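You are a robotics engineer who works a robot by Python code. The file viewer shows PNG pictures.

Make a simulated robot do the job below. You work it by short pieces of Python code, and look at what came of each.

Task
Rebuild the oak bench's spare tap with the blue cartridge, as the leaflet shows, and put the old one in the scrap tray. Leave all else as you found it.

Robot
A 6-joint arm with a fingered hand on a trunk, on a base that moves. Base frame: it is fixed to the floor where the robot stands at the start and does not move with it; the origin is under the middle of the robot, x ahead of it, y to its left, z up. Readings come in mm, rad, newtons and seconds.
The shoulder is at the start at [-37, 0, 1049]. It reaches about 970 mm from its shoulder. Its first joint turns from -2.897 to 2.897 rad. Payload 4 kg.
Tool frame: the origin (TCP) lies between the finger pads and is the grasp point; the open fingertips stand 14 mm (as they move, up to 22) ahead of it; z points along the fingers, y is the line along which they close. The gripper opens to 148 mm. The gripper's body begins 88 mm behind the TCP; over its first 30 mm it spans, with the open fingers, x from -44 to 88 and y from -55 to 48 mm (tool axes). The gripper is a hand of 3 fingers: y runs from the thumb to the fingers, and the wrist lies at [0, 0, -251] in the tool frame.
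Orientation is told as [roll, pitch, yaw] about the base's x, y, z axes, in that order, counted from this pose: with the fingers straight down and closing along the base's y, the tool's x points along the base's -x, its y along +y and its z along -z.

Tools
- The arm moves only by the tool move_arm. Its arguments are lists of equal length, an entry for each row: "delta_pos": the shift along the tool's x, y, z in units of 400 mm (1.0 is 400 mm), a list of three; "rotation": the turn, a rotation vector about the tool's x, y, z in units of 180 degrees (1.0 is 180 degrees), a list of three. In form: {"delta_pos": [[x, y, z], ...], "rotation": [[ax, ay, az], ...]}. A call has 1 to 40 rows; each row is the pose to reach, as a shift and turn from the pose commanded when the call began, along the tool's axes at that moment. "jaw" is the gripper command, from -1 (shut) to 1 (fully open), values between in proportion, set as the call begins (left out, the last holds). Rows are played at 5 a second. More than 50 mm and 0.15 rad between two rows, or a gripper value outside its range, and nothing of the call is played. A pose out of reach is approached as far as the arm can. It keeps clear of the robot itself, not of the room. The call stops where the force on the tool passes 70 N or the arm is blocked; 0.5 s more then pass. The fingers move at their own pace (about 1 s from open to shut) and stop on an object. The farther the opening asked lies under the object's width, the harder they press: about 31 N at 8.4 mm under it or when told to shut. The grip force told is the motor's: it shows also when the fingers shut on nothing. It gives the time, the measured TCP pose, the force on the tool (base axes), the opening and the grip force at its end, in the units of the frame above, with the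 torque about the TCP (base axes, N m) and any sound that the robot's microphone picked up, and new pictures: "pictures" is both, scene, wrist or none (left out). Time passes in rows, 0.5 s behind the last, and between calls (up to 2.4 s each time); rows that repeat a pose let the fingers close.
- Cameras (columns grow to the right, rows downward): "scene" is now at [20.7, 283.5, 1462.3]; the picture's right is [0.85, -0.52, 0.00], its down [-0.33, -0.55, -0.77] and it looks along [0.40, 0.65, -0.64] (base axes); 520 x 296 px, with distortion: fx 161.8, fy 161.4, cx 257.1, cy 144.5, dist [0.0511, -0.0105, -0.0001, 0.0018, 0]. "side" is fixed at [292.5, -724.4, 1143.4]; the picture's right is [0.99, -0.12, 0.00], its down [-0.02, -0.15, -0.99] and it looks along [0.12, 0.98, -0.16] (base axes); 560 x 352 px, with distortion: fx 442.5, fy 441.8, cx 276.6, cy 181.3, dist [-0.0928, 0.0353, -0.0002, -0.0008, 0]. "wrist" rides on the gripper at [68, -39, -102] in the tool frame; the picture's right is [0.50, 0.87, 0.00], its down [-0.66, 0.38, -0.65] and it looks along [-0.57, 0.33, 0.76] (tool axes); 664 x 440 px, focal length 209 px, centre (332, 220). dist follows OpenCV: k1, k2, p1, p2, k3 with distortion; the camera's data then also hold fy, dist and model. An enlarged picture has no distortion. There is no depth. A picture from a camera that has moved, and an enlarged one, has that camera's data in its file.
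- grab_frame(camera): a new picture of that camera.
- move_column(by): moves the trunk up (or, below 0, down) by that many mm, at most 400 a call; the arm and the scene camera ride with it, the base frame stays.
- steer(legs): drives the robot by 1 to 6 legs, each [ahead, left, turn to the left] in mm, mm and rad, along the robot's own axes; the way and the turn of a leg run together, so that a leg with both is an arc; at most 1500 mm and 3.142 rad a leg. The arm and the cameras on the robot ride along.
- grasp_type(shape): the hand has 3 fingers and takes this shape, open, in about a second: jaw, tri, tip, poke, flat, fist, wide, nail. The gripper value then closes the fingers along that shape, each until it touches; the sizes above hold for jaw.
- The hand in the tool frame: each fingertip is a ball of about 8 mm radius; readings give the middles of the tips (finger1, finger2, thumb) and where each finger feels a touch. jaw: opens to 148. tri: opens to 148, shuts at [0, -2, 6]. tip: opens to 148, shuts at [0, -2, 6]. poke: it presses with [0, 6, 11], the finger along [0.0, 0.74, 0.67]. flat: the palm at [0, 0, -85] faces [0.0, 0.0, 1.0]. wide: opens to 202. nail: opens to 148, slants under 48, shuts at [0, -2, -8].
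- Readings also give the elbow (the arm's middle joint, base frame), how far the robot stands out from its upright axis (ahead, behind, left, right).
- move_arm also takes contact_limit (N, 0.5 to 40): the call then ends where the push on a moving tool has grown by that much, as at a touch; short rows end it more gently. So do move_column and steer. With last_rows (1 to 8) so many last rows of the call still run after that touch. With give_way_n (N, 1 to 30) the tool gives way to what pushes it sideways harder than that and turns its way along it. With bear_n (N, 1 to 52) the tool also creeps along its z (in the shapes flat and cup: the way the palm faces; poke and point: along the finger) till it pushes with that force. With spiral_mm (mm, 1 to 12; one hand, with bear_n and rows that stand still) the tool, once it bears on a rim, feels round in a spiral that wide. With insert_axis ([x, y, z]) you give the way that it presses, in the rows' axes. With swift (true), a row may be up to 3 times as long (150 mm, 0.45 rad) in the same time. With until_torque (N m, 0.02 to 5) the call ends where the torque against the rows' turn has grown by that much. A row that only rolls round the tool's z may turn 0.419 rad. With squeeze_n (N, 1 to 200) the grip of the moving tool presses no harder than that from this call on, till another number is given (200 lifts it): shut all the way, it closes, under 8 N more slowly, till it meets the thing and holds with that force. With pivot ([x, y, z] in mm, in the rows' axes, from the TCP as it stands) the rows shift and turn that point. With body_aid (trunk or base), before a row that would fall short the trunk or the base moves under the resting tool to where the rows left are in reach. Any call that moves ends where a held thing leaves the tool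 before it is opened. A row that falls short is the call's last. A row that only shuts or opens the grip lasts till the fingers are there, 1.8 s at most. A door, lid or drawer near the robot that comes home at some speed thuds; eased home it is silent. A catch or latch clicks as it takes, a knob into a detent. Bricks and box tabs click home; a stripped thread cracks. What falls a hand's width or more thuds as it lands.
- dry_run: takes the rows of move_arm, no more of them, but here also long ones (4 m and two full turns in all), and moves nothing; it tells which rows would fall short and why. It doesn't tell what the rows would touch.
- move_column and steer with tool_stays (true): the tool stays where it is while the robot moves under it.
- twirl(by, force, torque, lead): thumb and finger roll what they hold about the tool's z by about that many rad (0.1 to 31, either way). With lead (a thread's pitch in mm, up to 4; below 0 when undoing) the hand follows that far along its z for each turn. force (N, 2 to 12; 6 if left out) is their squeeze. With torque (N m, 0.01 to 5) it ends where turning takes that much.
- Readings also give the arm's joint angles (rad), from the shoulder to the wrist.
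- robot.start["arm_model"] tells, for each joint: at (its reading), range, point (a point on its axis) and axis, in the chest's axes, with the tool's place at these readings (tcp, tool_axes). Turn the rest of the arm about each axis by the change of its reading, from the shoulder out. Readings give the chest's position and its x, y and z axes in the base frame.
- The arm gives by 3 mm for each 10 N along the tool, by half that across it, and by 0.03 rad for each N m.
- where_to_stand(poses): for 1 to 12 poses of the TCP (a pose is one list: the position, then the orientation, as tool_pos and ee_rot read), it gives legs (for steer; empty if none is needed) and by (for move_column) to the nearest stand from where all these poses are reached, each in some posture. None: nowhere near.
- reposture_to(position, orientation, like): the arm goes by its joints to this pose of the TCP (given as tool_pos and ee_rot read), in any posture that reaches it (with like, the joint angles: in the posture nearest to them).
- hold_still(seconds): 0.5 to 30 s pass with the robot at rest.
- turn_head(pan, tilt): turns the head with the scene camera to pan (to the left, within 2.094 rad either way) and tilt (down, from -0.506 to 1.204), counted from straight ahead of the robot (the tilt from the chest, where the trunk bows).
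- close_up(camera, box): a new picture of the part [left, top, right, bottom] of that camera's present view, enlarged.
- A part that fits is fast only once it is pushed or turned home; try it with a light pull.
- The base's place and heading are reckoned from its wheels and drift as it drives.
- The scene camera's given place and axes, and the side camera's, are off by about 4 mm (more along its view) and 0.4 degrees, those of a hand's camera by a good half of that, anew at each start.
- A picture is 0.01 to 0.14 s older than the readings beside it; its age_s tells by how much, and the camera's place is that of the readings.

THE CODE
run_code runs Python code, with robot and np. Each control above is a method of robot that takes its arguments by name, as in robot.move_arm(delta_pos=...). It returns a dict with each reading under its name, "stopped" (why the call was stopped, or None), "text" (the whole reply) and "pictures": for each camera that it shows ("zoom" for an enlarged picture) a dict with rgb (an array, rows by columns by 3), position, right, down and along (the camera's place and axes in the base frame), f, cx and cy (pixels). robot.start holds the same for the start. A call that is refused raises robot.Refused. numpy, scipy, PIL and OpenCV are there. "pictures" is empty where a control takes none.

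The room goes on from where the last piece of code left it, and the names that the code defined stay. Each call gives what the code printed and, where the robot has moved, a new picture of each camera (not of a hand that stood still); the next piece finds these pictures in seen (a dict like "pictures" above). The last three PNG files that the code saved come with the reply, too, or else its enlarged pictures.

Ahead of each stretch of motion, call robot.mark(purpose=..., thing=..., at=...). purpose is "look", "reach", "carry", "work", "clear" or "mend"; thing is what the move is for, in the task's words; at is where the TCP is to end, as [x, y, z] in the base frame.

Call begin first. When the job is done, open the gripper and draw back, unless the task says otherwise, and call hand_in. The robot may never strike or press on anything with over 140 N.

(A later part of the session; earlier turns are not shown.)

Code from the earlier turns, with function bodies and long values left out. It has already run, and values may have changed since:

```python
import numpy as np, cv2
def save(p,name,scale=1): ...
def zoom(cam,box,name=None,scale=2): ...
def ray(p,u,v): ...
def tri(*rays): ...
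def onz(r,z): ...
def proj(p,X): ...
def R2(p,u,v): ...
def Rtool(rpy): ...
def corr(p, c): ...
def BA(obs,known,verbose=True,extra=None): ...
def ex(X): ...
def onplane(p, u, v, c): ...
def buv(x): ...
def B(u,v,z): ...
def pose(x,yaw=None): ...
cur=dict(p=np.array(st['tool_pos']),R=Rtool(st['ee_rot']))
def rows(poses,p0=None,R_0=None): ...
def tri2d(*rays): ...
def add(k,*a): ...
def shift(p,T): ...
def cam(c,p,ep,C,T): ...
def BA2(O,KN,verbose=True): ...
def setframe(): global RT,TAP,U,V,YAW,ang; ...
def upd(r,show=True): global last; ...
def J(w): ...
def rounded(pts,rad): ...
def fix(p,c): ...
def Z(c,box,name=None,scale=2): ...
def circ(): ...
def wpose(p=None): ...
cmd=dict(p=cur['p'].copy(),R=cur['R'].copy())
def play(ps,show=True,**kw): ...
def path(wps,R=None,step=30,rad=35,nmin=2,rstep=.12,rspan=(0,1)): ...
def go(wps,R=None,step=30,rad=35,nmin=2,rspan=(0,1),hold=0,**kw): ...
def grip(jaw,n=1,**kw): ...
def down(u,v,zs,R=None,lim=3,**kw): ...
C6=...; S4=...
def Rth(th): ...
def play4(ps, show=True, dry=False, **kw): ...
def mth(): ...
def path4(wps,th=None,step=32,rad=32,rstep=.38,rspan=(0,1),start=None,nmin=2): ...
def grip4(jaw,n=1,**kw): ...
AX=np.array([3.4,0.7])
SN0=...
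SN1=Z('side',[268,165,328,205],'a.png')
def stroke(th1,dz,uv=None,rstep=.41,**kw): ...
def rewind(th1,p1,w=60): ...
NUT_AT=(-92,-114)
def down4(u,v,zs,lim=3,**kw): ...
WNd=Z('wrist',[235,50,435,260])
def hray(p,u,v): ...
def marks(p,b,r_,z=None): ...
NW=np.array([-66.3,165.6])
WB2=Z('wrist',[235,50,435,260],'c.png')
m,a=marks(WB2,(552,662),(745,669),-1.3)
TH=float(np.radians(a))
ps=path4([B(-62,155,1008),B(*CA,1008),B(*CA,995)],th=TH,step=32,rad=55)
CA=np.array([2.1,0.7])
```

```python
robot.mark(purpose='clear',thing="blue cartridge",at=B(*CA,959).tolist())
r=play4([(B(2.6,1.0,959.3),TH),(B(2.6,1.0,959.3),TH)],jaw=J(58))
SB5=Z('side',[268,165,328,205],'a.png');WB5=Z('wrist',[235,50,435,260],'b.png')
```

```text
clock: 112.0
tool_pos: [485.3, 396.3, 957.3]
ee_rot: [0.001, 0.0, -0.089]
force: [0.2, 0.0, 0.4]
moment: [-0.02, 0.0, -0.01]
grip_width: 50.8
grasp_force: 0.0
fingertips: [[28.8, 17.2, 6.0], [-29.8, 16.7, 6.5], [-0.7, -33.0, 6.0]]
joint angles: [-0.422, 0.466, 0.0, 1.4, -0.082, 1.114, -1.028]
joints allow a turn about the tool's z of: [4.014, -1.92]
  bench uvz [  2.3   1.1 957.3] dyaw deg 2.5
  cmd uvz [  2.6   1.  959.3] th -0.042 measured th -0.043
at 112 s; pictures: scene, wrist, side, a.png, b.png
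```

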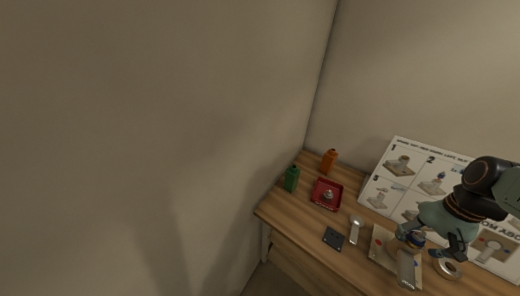

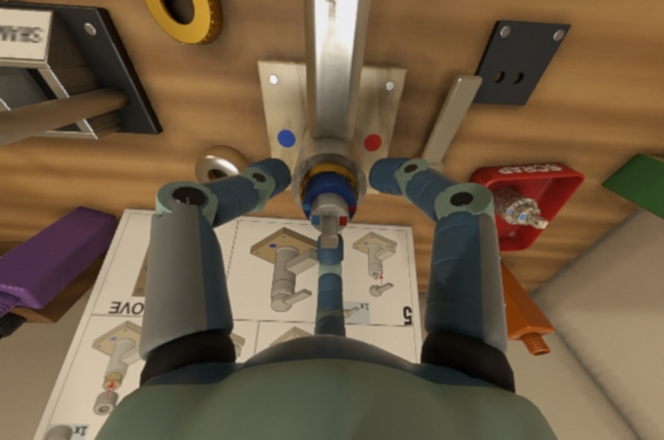

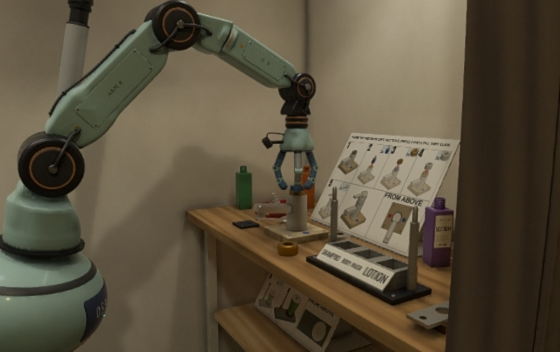

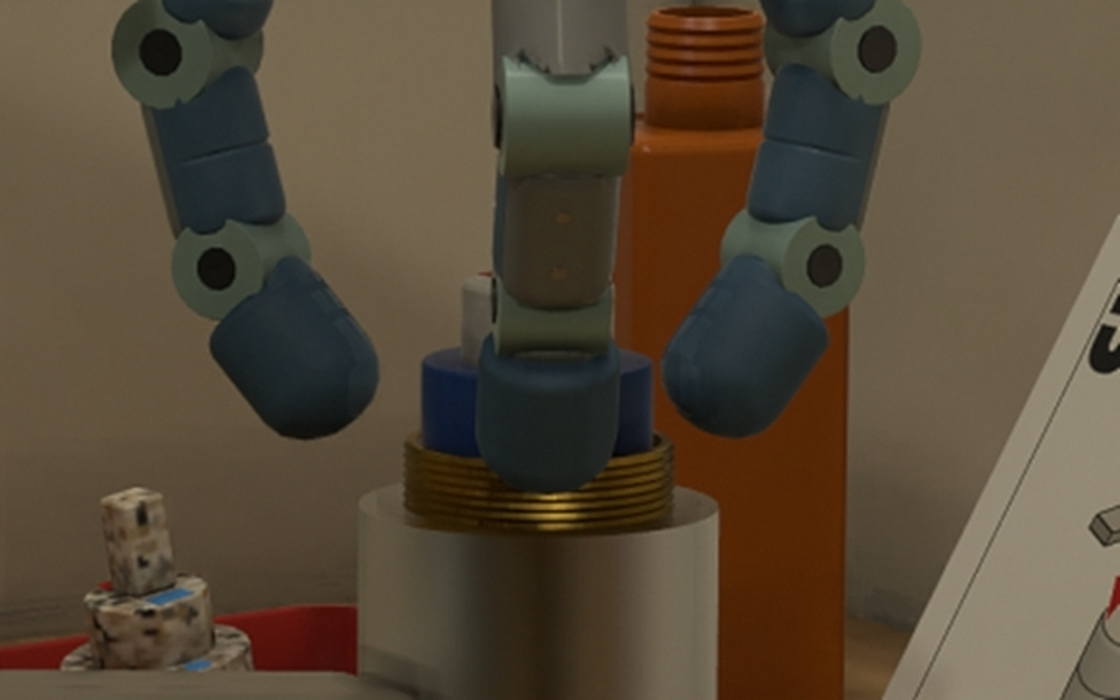

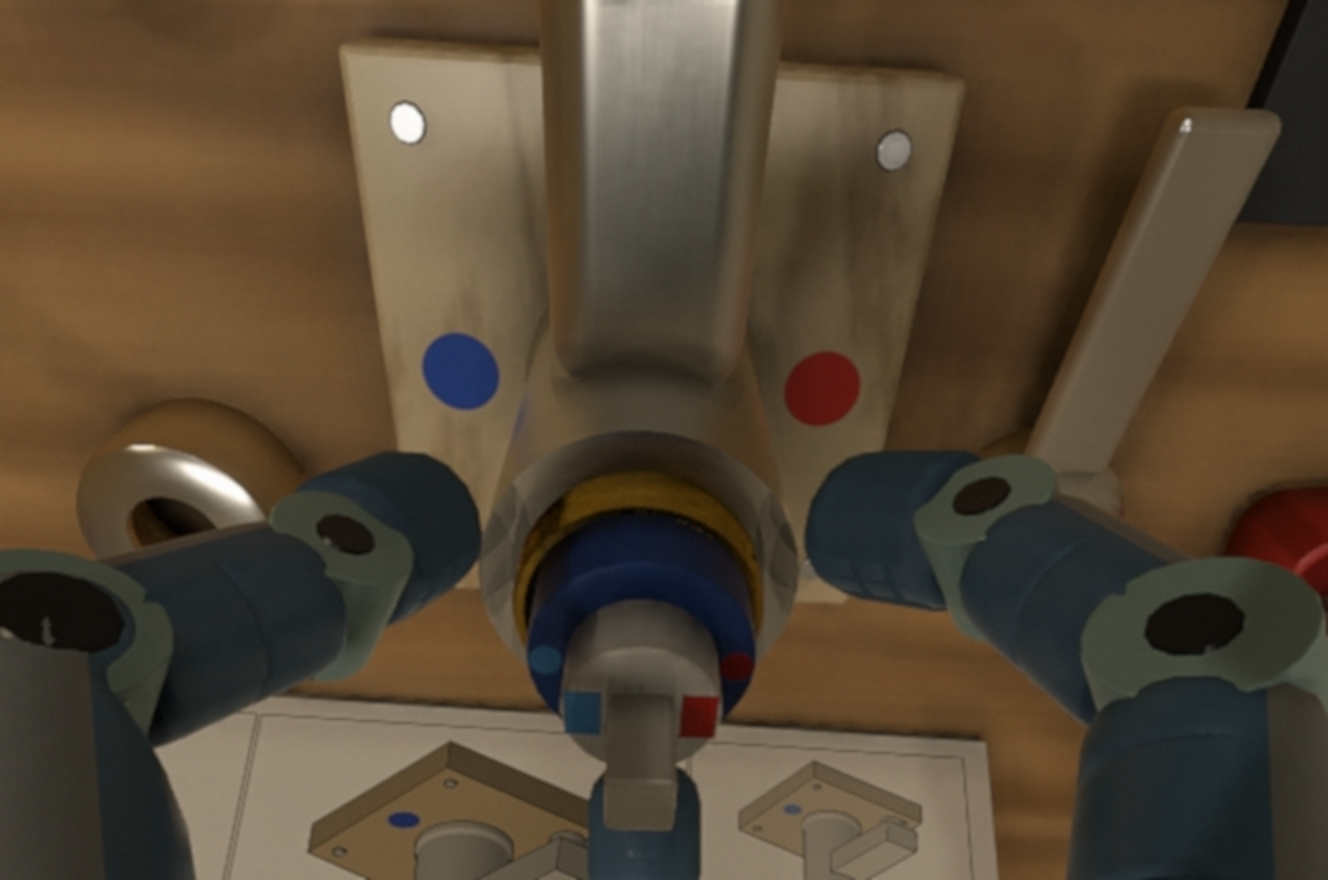

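```python
robot.mark(purpose='reach',thing="spare tap's nut",at=B(*NUT_AT,838).tolist())
ps=path4([B(2.6,1.0,1013),B(*NUT_AT,1013),B(*NUT_AT,838)],th=0.,step=34)
r=play4(ps,jaw=J(62))
WNe=Z('wrist',[235,50,435,260],'a.png');save(WNd,'b.png',2);C12=Z('scene',[390,215,440,260],'c.png')
```

```text
clock: 115.3
tool_pos: [442.1, 253.4, 836.9]
ee_rot: [0.0, 0.004, -0.13]
force: [0.7, 0.1, 0.1]
moment: [0.01, -0.01, 0.0]
grip_width: 62.2
grasp_force: 0.1
fingertips: [[33.0, 19.0, 6.1], [-34.0, 20.1, 6.1], [0.4, -38.6, 7.0]]
joint angles: [-0.166, 0.443, 0.0, 1.836, -0.042, 0.689, -1.244]
joints allow a turn about the tool's z of: [4.189, -1.745]
  bench uvz [ -92.2 -114.4  836.9] dyaw deg 0.1
  cmd uvz [ -92. -114.  838.] th 0.000 measured th -0.002
at 115 s; pictures: scene, wrist, side, a.png, b.png, c.png
```

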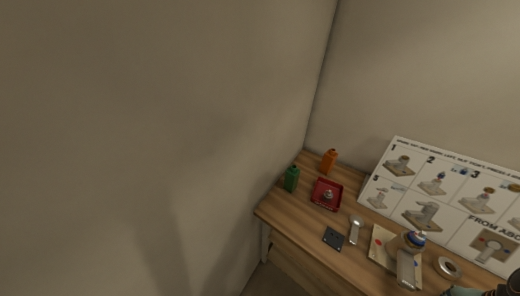

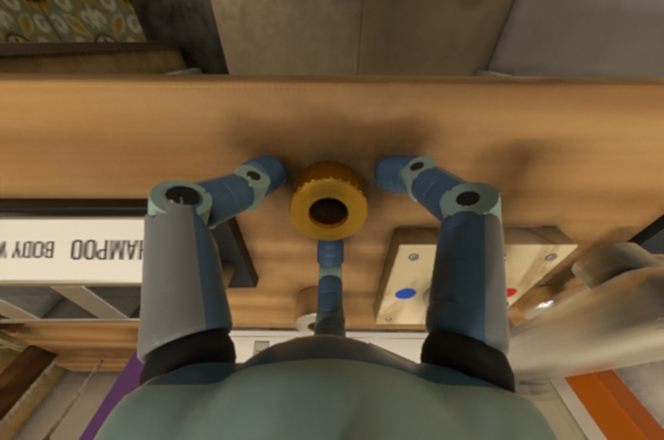

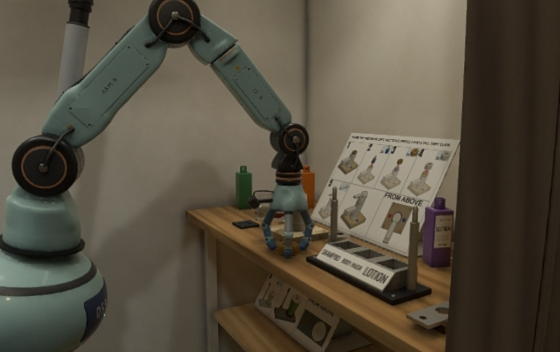

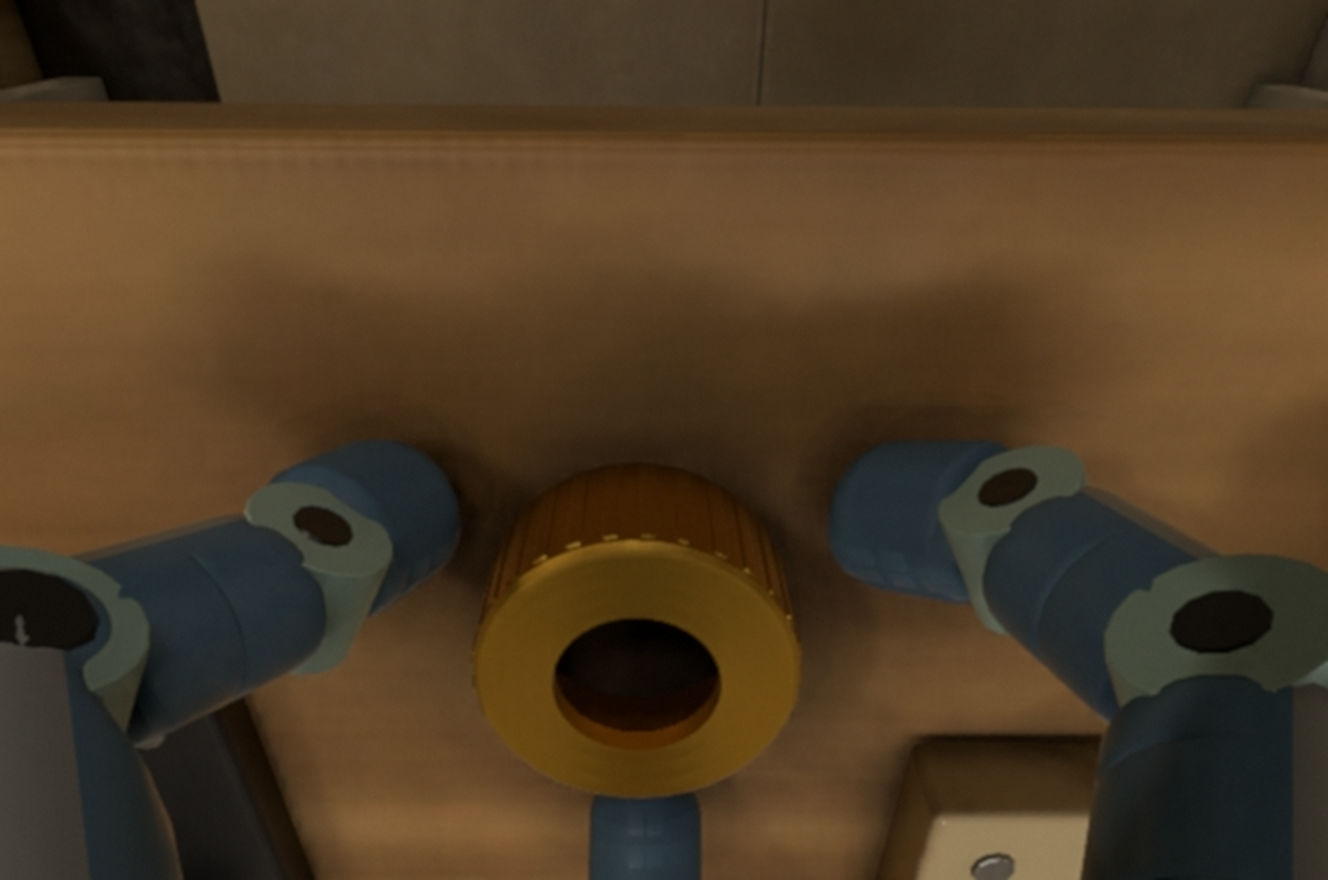

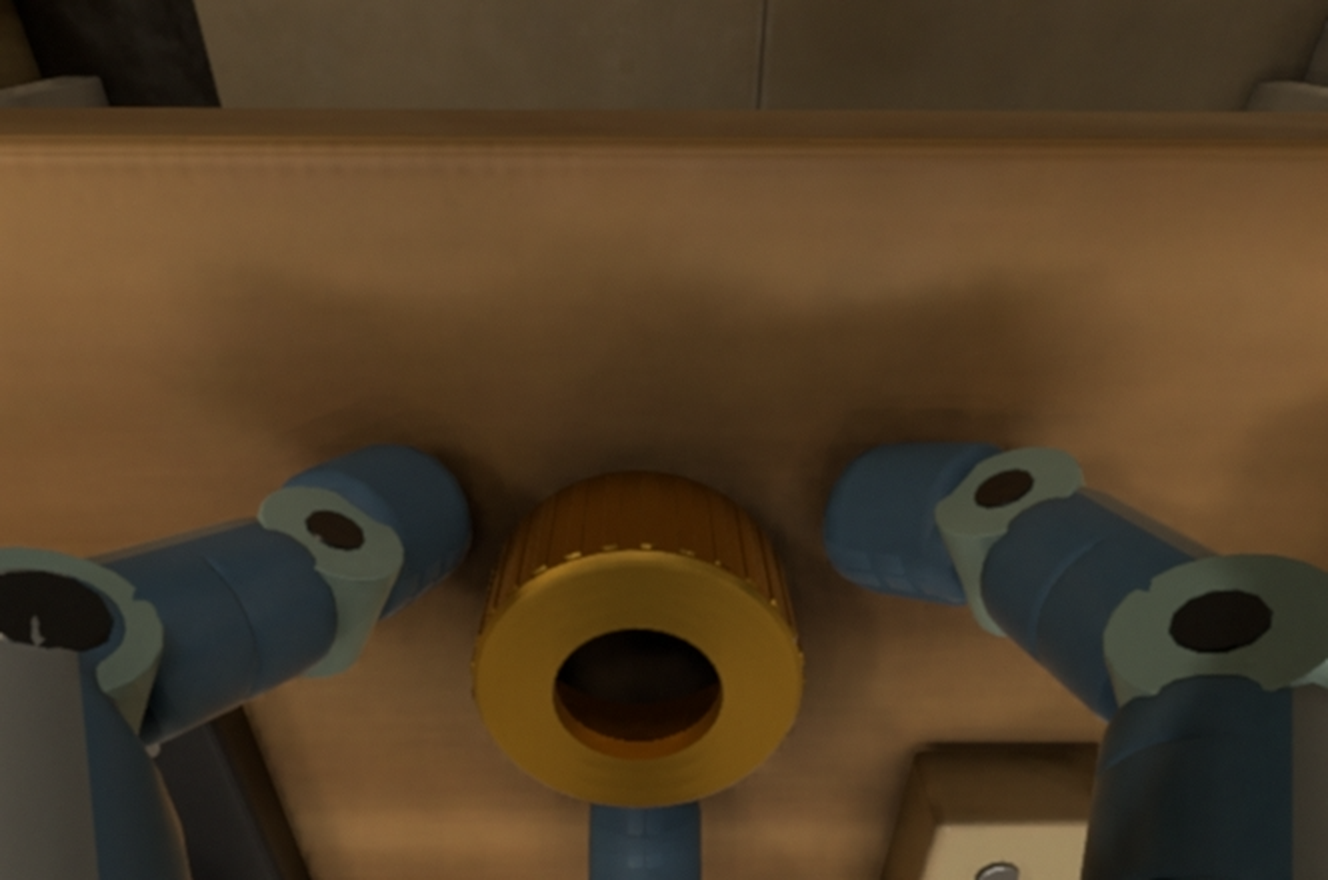

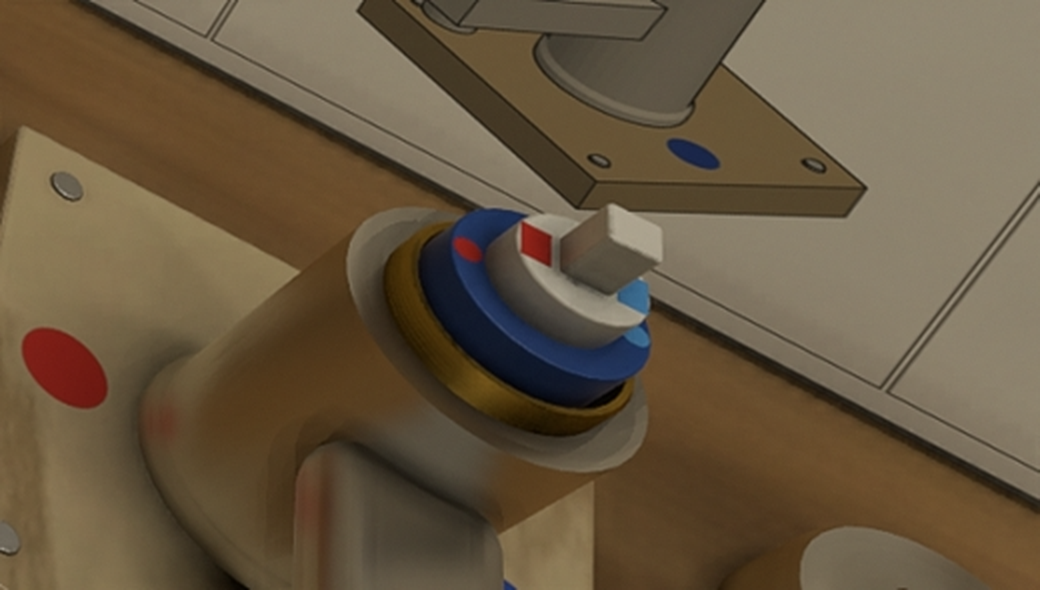

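```python
r=grip4(-1);circ()
robot.mark(purpose='carry',thing="spare tap's nut",at=B(*AX,962).tolist())
NA=np.array([3.4,0.9])
ps=path4([B(*NUT_AT,1024),B(*NA,1024),B(*NA,1004)],th=-1.85,rspan=(0.35,1.0),rstep=.3,step=30,rad=28)
ps+=[(B(*NA,z),-1.85) for z in (995,986,979)]
for p,t in ps: print(buv(p),round(t,2))
r=play4(ps,swift=True);circ()
SN6=Z('side',[268,165,328,205],'a.png');WN6=Z('wrist',[270,100,400,260],'b.png');C13=Z('scene',[390,215,440,260],'c.png')
```

```text
clock: 116.6
tool_pos: [442.1, 253.4, 837.2]
ee_rot: [0.0, 0.004, -0.13]
force: [0.8, 0.7, -0.2]
mean force: [0.06, -0.09, 0.05]
moment: [0.0, -0.03, 0.01]
grip_width: 41.6
grasp_force: 31.2
fingertips: [[23.0, 14.4, 5.4], [-24.4, 14.7, 5.5], [0.0, -28.8, 6.5]]
touch: [[17.9, 10.8, 4.6], [-20.7, 12.4, 6.1], [-1.1, -23.5, 6.6]]
joint angles: [-0.166, 0.442, 0.0, 1.836, -0.042, 0.689, -1.244]
joints allow a turn about the tool's z of: [4.189, -1.745]
  bench uvz [ -92.2 -114.4  837.2] dyaw deg 0.1
  cmd uvz [ -92. -114.  838.] th 0.000 measured th -0.002
tips circle: tool [-0.8 -0.7  5.8] dia 40.3 bench [ -91.8 -115.4  831.4]
[ -92.  -114.   849.5] 0.0
[ -92.  -114.   865.7] 0.0
[ -92.  -114.   885.8] 0.0
[ -92.  -114.   909.2] 0.0
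[ -92. -114.  935.] 0.0
[ -92.  -114.   962.7] -0.08
[ -92.  -114.   991.4] -0.23
[ -86.7 -107.6 1018.2] -0.42
[ -69.1  -86.5 1024. ] -0.65
[ -51.5  -65.2 1024. ] -0.89
[ -34.9  -45.3 1024. ] -1.14
[ -20.   -27.3 1024. ] -1.37
[  -7.2  -11.9 1022.9] -1.58
[   1.5   -1.4 1014.9] -1.74
[   3.4    0.9 1004. ] -1.85
[  3.4   0.9 995. ] -1.85
[  3.4   0.9 986. ] -1.85
[  3.4   0.9 979. ] -1.85
clock: 120.6
tool_pos: [487.5, 395.1, 978.9]
ee_rot: [0.001, 0.002, 1.715]
force: [-0.5, 0.7, -1.0]
moment: [-0.02, 0.0, 0.04]
grip_width: 42.5
grasp_force: 30.9
fingertips: [[23.0, 14.4, 5.4], [-24.4, 14.7, 5.5], [0.3, -27.8, 5.0]]
touch: [[18.8, 12.1, 5.3], [-20.7, 13.1, 6.0], [-1.6, -22.4, 4.9]]
joint angles: [-0.424, 0.45, 0.0, 1.367, -0.082, 1.162, -2.836]
joints allow a turn about the tool's z of: [5.76, -0.175]
  bench uvz [  3.9  -0.8 978.9] dyaw deg 105.8
  cmd uvz [  3.4   0.9 979. ] th -1.850 measured th -1.847
tips circle: tool [-0.8 -0.   5.3] dia 39.6 bench [  4.1  -0.  973.6]
at 121 s; pictures: scene, wrist, side, a.png, b.png, c.png
```

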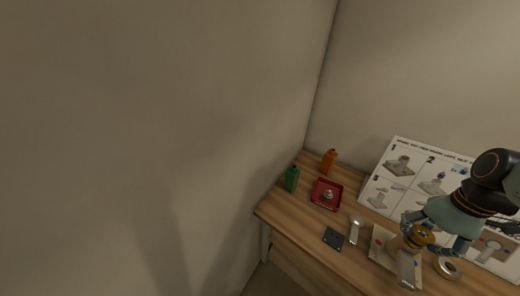

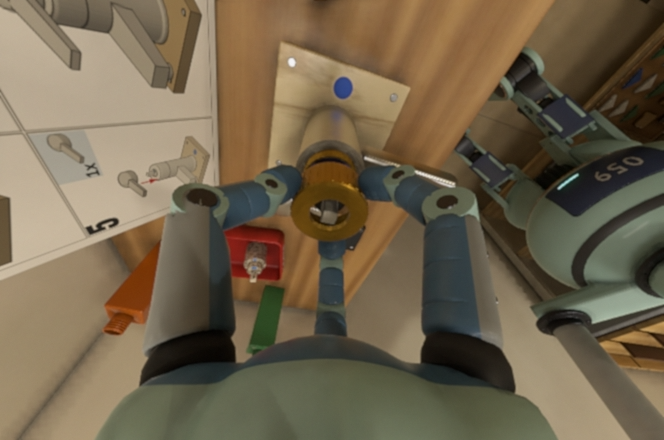

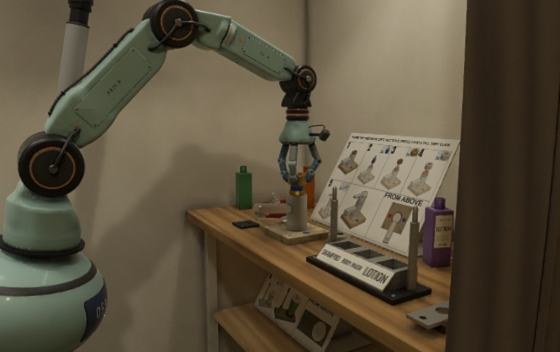

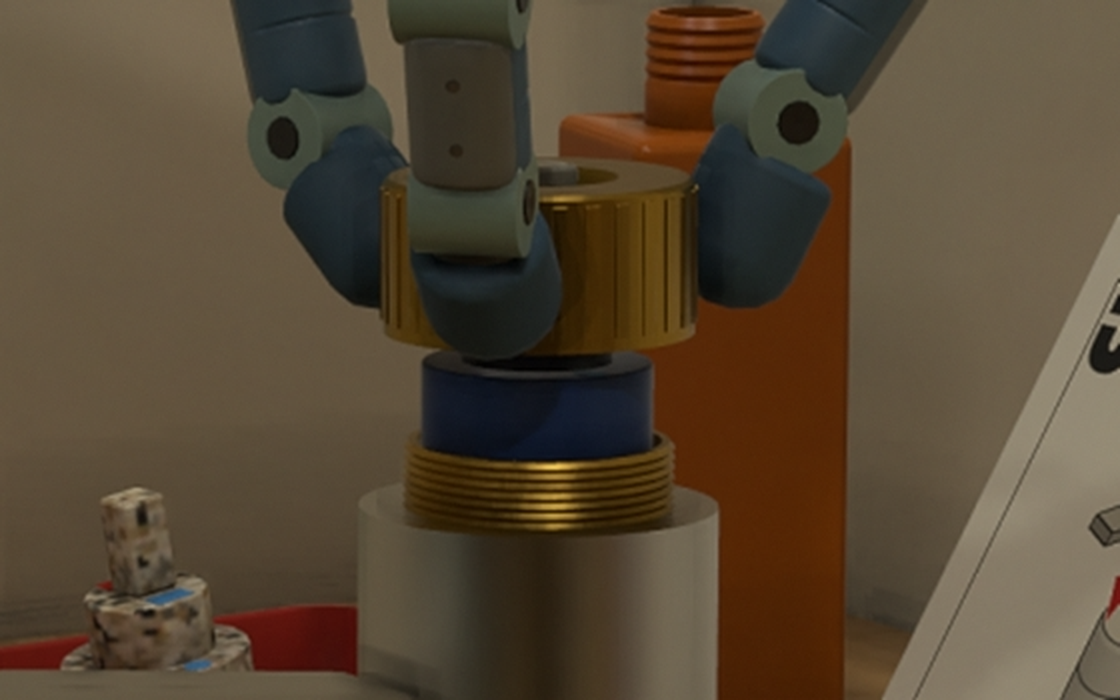

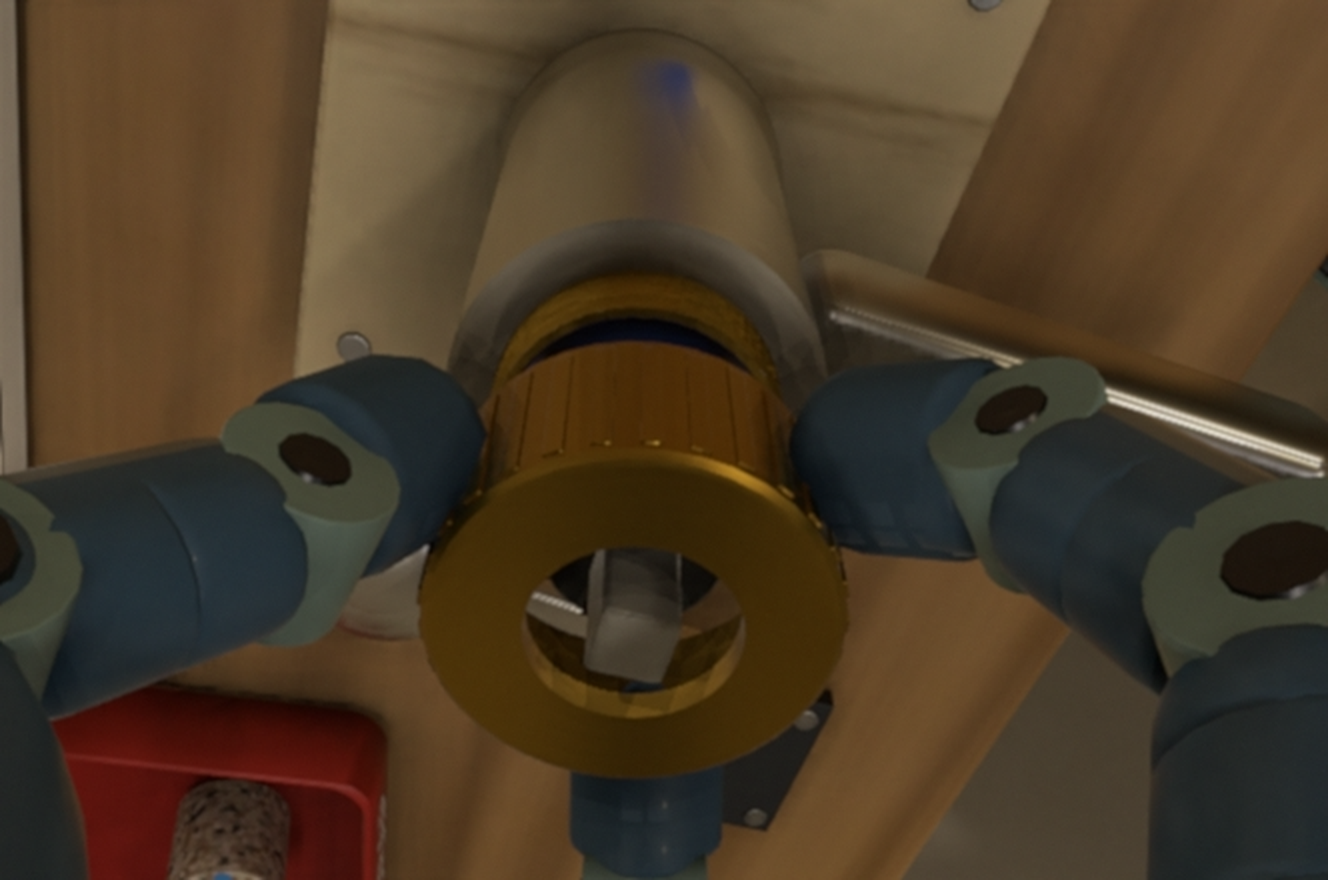

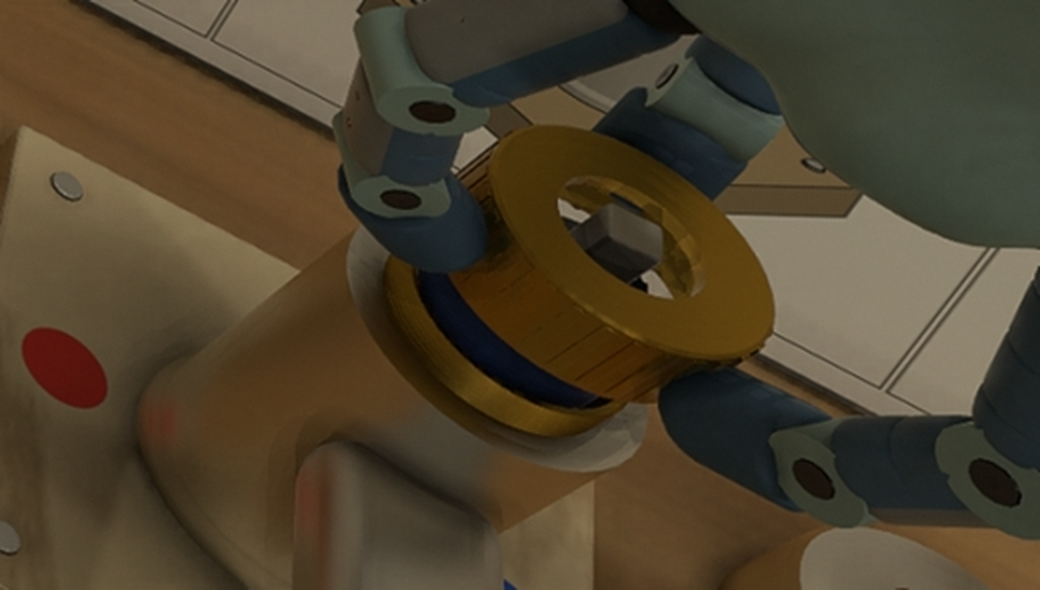

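```python
a=tri(R2(S4,539.5,341),R2(C6,565,290));b=tri(R2(SN6,539.5,183),R2(C13,633,243))
print(buv(a[0]),a[1],buv(b[0]),b[1])
print(buv(onz(R2(C6,565,290),a[0][2])),buv(onz(R2(C13,633,243),a[0][2]+(341-183)/6.75)))
```

```text
[ -0.3  -1.  959.6] [0.011256409252166538, 0.011256409252043634] [ -0.4  -0.6 983.1] [0.1299304809493315, 0.12993048094953136]
[ -0.3  -0.9 959.6] [ -0.5  -0.6 983. ]
at 121 s; pictures: none, as the robot has not moved
```

```python
NA=np.array([3.5,0.7])
r=down4(*NA,(976,972,968,965,963,961.5,960,958.5,957),lim=4);circ()
SN7=Z('side',[268,165,328,205],'a.png')
```

```text
clock: 123.1
tool_pos: [487.4, 395.8, 959.2]
ee_rot: [0.001, 0.001, 1.715]
force: [1.0, -0.4, 0.3]
moment: [0.07, 0.04, 0.02]
grip_width: 42.6
grasp_force: 30.8
fingertips: [[23.0, 14.4, 5.4], [-24.4, 14.7, 5.5], [0.3, -27.8, 5.0]]
touch: [[19.0, 12.0, 5.4], [-21.9, 12.0, 5.4], [-0.8, -23.6, 4.9]]
joint angles: [-0.419, 0.468, 0.0, 1.395, -0.08, 1.115, -2.836]
joints allow a turn about the tool's z of: [5.76, -0.175]
stopped in row 9: the force on the tool changed by as much as was asked; the commanded pose now lies on the row's line, as far along as the tool got
  bench uvz [  4.1  -0.1 959.2] dyaw deg 105.8
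  !! commanded pose to be re-based
  cmd uvz [  3.5   0.7 957. ] th -1.850 measured th -1.847
  cmd now [  3.5   0.7 959.2]
tips circle: tool [-0.8 -0.   5.3] dia 39.6 bench [  4.3   0.6 953.9]
at 123 s; pictures: scene, wrist, side, a.png
```

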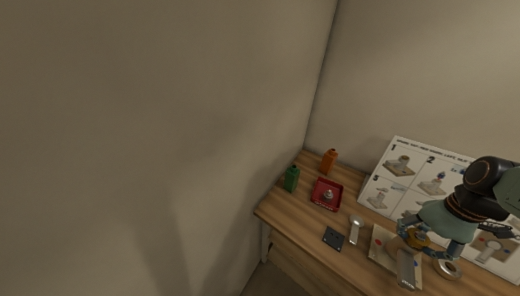

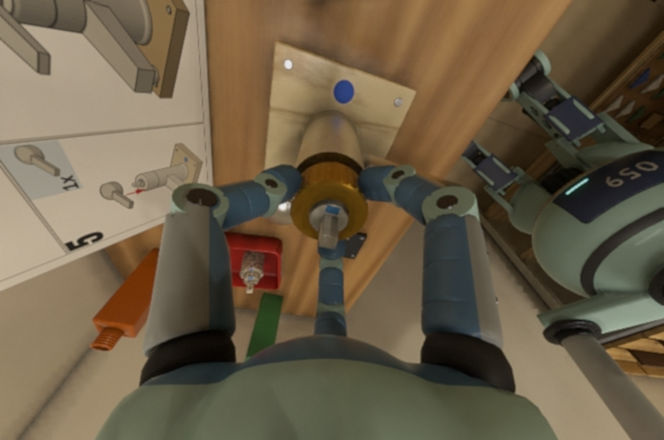

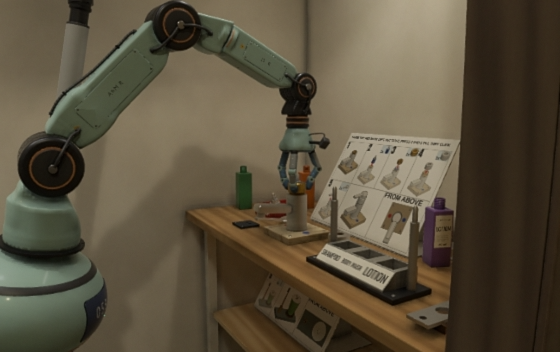

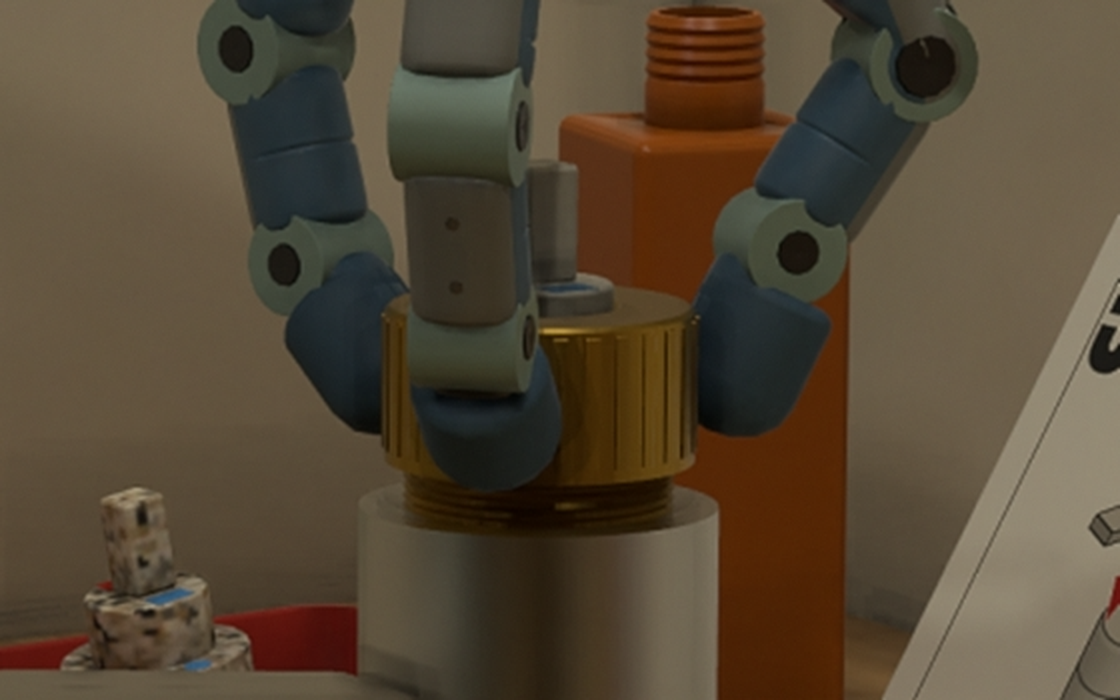

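```python
robot.mark(purpose='work',thing="spare tap's nut",at=B(*NA,956.5).tolist())
def stroke2(th1,pre,dz,rstep=.41,**kw):
    t0=cmd['th'];p0=cmd['p'].copy()
    n=int(np.ceil(abs(th1-t0)/rstep+1));w=np.ones(n);w[0]=w[-1]=.5;f=np.cumsum(w)/w.sum()
    ps=[(p0+[0,0,pre+dz*g],t0+(th1-t0)*g) for g in f]
    return play4(ps,**kw)
r=stroke2(3.8,-1.0,-1.4,until_torque=0.5);circ()
SN8=Z('side',[268,165,328,205],'a.png')
```

```text
clock: 126.6
tool_pos: [487.5, 396.0, 957.2]
ee_rot: [0.0, -0.001, 2.343]
force: [2.6, -2.1, 3.4]
moment: [0.07, 0.02, 0.05]
grip_width: 42.8
grasp_force: 31.2
fingertips: [[23.0, 14.6, 4.6], [-23.7, 15.3, 5.3], [0.3, -27.8, 5.0]]
touch: [[18.8, 11.6, 5.1], [-21.0, 12.7, 4.6], [-1.3, -24.1, 5.0]]
joint angles: [-0.419, 0.471, 0.0, 1.393, -0.079, 1.115, 2.817]
joints allow a turn about the tool's z of: [0.175, -5.76]
  bench uvz [  4.2   0.  957.2] dyaw deg 141.8
  cmd uvz [  3.5   0.7 956.8] th 3.800 measured th 3.808
tips circle: tool [-0.6 -0.1  5. ] dia 39.5 bench [  4.1   0.6 952.2]
at 127 s; pictures: scene, wrist, side, a.png
```

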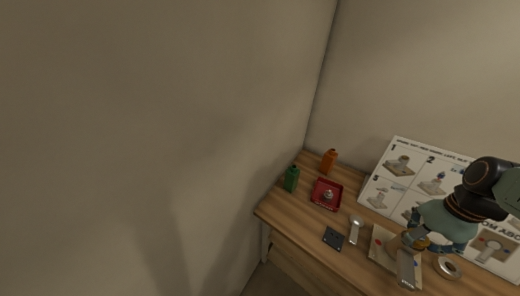

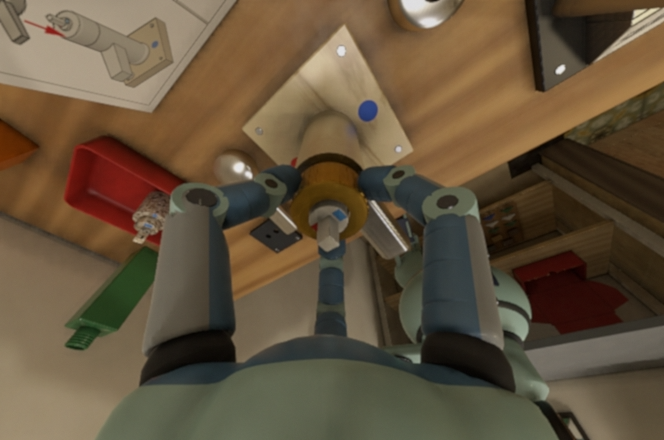

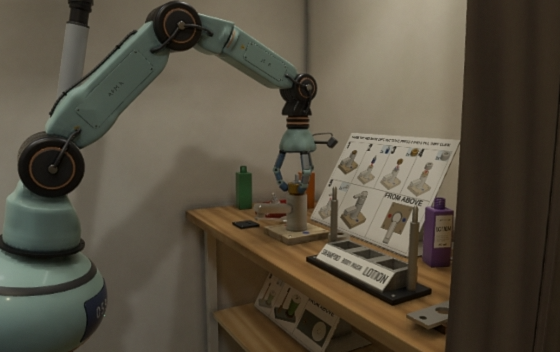

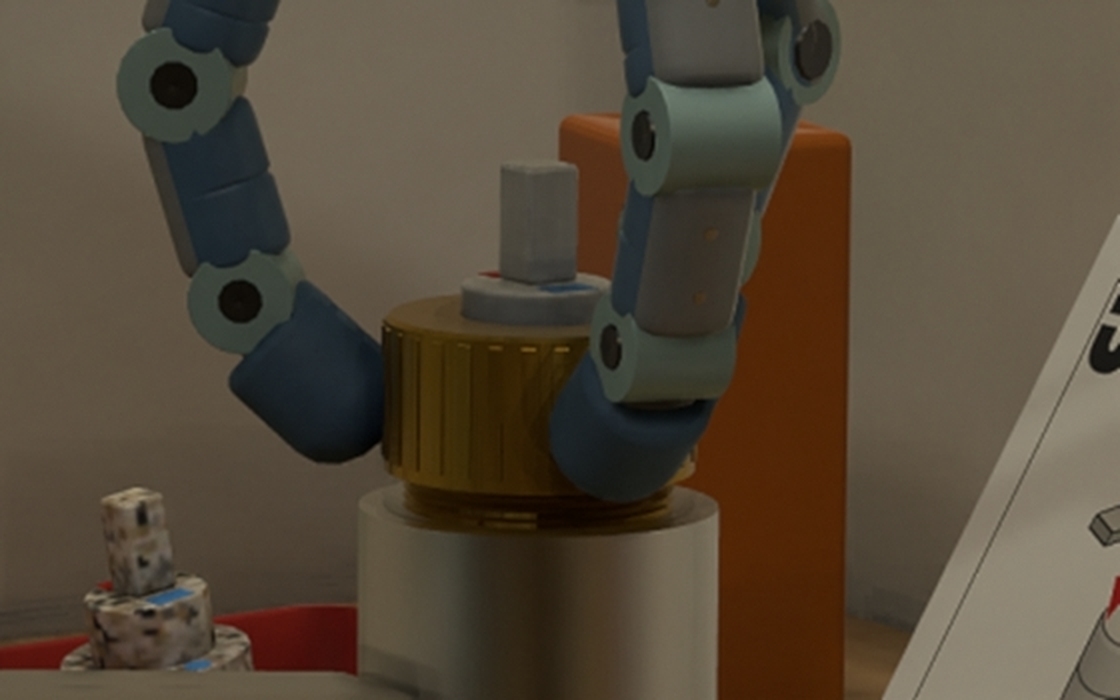

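```python
for i in range(2):
    r=rewind(-1.85,B(*NA,cmd['p'][2]))
    if r['stopped']: print(r['text']);break
    r=grip4(-1,show=False);circ();print(r['force'],r['grasp_force'],buv(cur['p']))
    r=stroke2(3.8,0,-1.4,until_torque=0.5);circ()
    Z('side',[268,165,328,205],'ab'[i]+'.png')
    if r['stopped']: break
```

```text
tips circle: tool [-0.7 -0.7  5.5] dia 40.3 bench [  4.6   0.6 950.3]
[-0.5, 1.5, 0.9] 30.7 [  3.8   0.1 955.8]
clock: 136.5
tool_pos: [486.1, 395.4, 953.9]
ee_rot: [0.003, -0.003, 2.35]
force: [-0.7, -0.6, -0.2]
moment: [0.0, 0.05, 0.06]
grip_width: 43.1
grasp_force: 31.0
fingertips: [[23.4, 14.0, 5.5], [-24.0, 15.1, 5.6], [-0.3, -28.2, 4.7]]
touch: [[21.4, 11.0, 5.3], [-19.8, 12.0, 4.6], [0.9, -24.3, 5.4]]
joint angles: [-0.419, 0.475, 0.0, 1.398, -0.08, 1.11, 2.813]
joints allow a turn about the tool's z of: [0.175, -5.76]
  bench uvz [  2.7   0.  953.9] dyaw deg 142.2
  cmd uvz [  3.5   0.7 955.4] th 3.800 measured th 3.801
tips circle: tool [-0.6 -0.3  5.3] dia 39.9 bench [  2.7   0.7 948.6]
tips circle: tool [-0.3  1.2  4.9] dia 39.3 bench [  4.    0.5 948.3]
[0.8, 0.6, -0.1] 31.3 [  5.   -0.1 953.2]
clock: 146.0
tool_pos: [488.3, 395.9, 953.2]
ee_rot: [0.002, -0.004, 2.347]
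force: [0.8, 1.7, -0.1]
moment: [-0.02, 0.04, 0.04]
grip_width: 43.1
grasp_force: 31.2
fingertips: [[24.0, 14.3, 5.4], [-24.7, 14.3, 4.8], [0.5, -26.5, 4.5]]
touch: [[19.8, 12.6, 5.3], [-21.3, 12.4, 4.3], [-0.2, -23.1, 4.9]]
joint angles: [-0.419, 0.476, 0.0, 1.396, -0.079, 1.107, 2.813]
joints allow a turn about the tool's z of: [0.175, -5.76]
  bench uvz [  4.9  -0.4 953.2] dyaw deg 142.0
  cmd uvz [  3.5   0.7 954. ] th 3.800 measured th 3.804
tips circle: tool [-0.3  1.2  4.9] dia 39.3 bench [  3.7  -0.5 948.3]
at 146 s; pictures: scene, wrist, side, a.png, b.png
```

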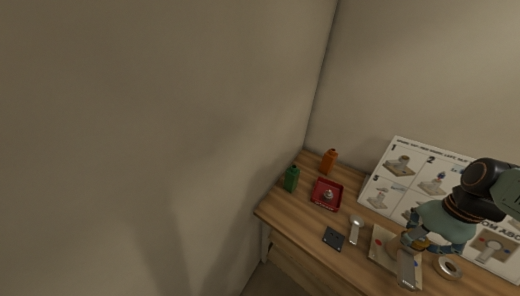

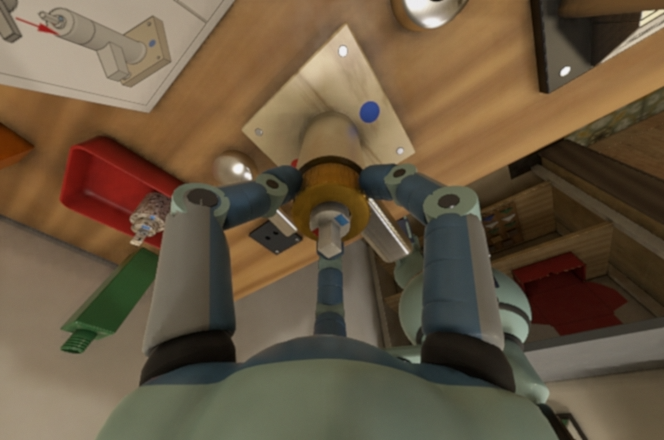

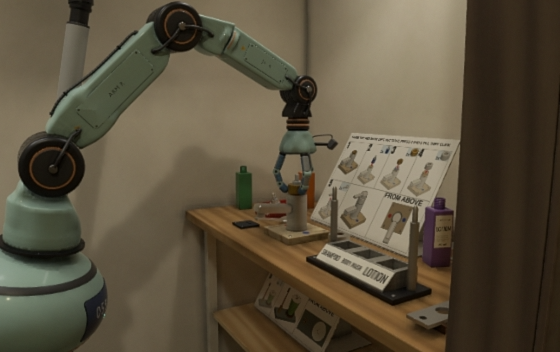

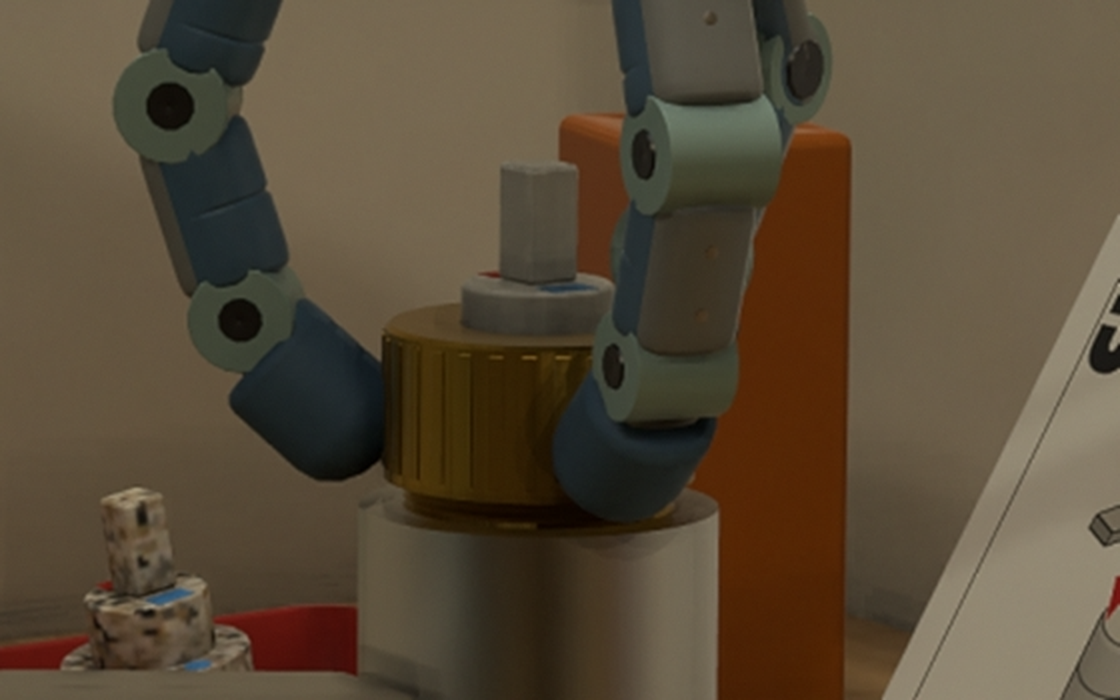

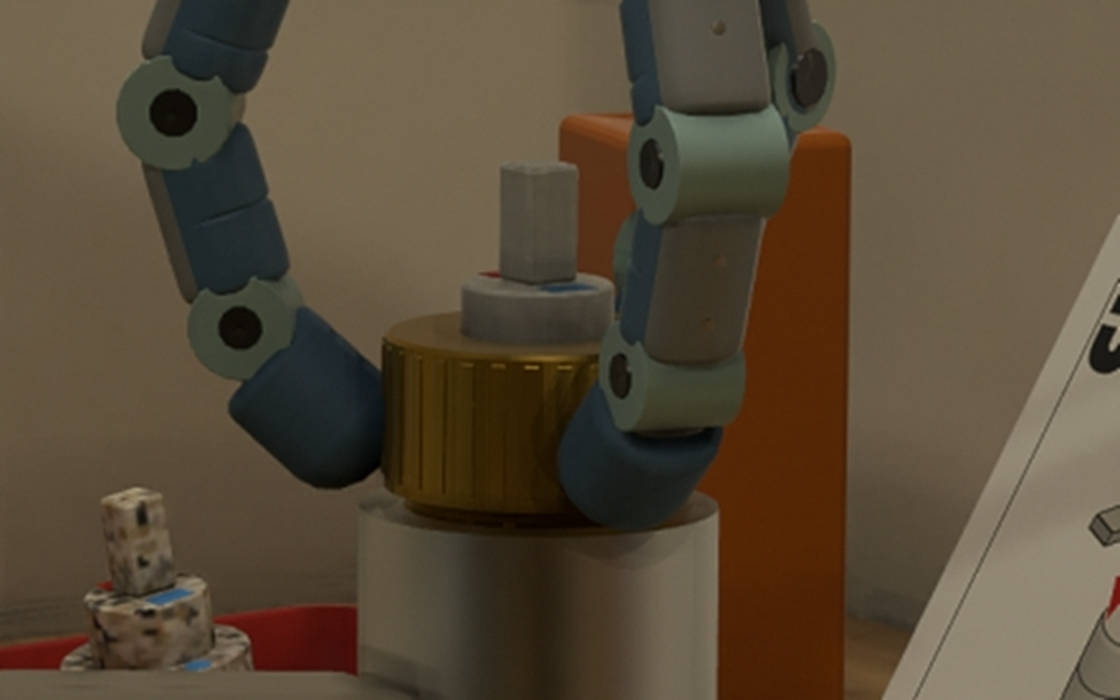

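```python
SN9=Z('side',[268,165,328,205])
def vshift(a,b,box):
    x0,y0,x1,y1=box
    A=np.asarray(a['rgb'],float)[y0:y1,x0:x1].mean(1);Bq=np.asarray(b['rgb'],float)[:,x0:x1].mean(1)
    best=[]
    for s in np.arange(-14,14,.05):
        Bs=np.stack([np.interp(np.arange(y0,y1)+s,np.arange(len(Bq)),Bq[:,c]) for c in range(3)],1)
        ga,gb=np.diff(A,axis=0).ravel(),np.diff(Bs,axis=0).ravel()
        best.append((ga@gb/np.linalg.norm(ga)/np.linalg.norm(gb),s))
    return max(best)
for nm,p in (('SN1 (-0.15)',SN1),('SN8',SN8),('now',SN9)):
    print(nm,[np.round(vshift(SN0,p,b),2).tolist() for b in [(205,150,226,168),(240,174,272,192),(215,246,260,262),(330,50,380,80),(254,72,286,90)]])
```

```text
SN1 (-0.15) [[0.99, -0.15], [0.98, -0.1], [0.99, -0.05], [0.91, -2.25], [0.99, -0.05]]
SN8 [[0.99, -10.2], [0.86, -10.55], [0.91, -10.5], [0.11, 13.0], [0.59, 3.15]]
now [[0.98, -1.45], [0.57, -1.45], [0.95, -1.5], [0.99, -4.15], [0.54, 3.45]]
at 146 s; pictures: 211_zoom.png
```

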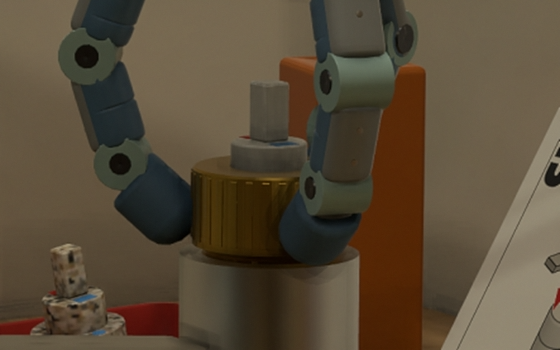

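```python
r=rewind(0.8,B(*NA,954.0))
r=grip4(-1,show=False);circ();print(r['force'],r['grasp_force'],buv(cur['p']))
ds=[.2,.55,.95,1.3,1.52,1.64]+list(np.arange(1.70,2.5,.04))
p0=cmd['p'].copy()
r=play4([(p0+[0,0,-.24*d],0.8+d) for d in ds],until_torque=0.35);circ()
SN10=Z('side',[268,165,328,205],'a.png')
```

```text
tips circle: tool [1.1 1.2 5.3] dia 40.3 bench [  5.    0.1 946.8]
[-2.2, -1.2, 0.3] 31.6 [  4.1  -1.3 952.1]
clock: 156.5
tool_pos: [485.4, 396.7, 951.1]
ee_rot: [-0.004, -0.002, 2.898]
force: [-3.0, 1.7, -1.1]
moment: [0.0, -0.03, 0.18]
grip_width: 42.4
grasp_force: 31.0
fingertips: [[25.6, 14.3, 5.2], [-22.4, 13.9, 5.1], [0.0, -26.9, 5.4]]
touch: [[22.0, 10.9, 4.5], [-18.8, 12.4, 4.8], [0.1, -23.2, 4.3]]
joint angles: [-0.419, 0.475, 0.0, 1.405, -0.075, 1.098, 2.264]
joints allow a turn about the tool's z of: [0.698, -5.236]
  bench uvz [  2.6   1.5 951.1] dyaw deg 173.6
  cmd uvz [  3.5   0.7 953.4] th 3.260 measured th 3.253
tips circle: tool [1.7 0.6 5.2] dia 39.1 bench [  3.6   0.  945.9]
at 156 s; pictures: scene, wrist, side, a.png
```

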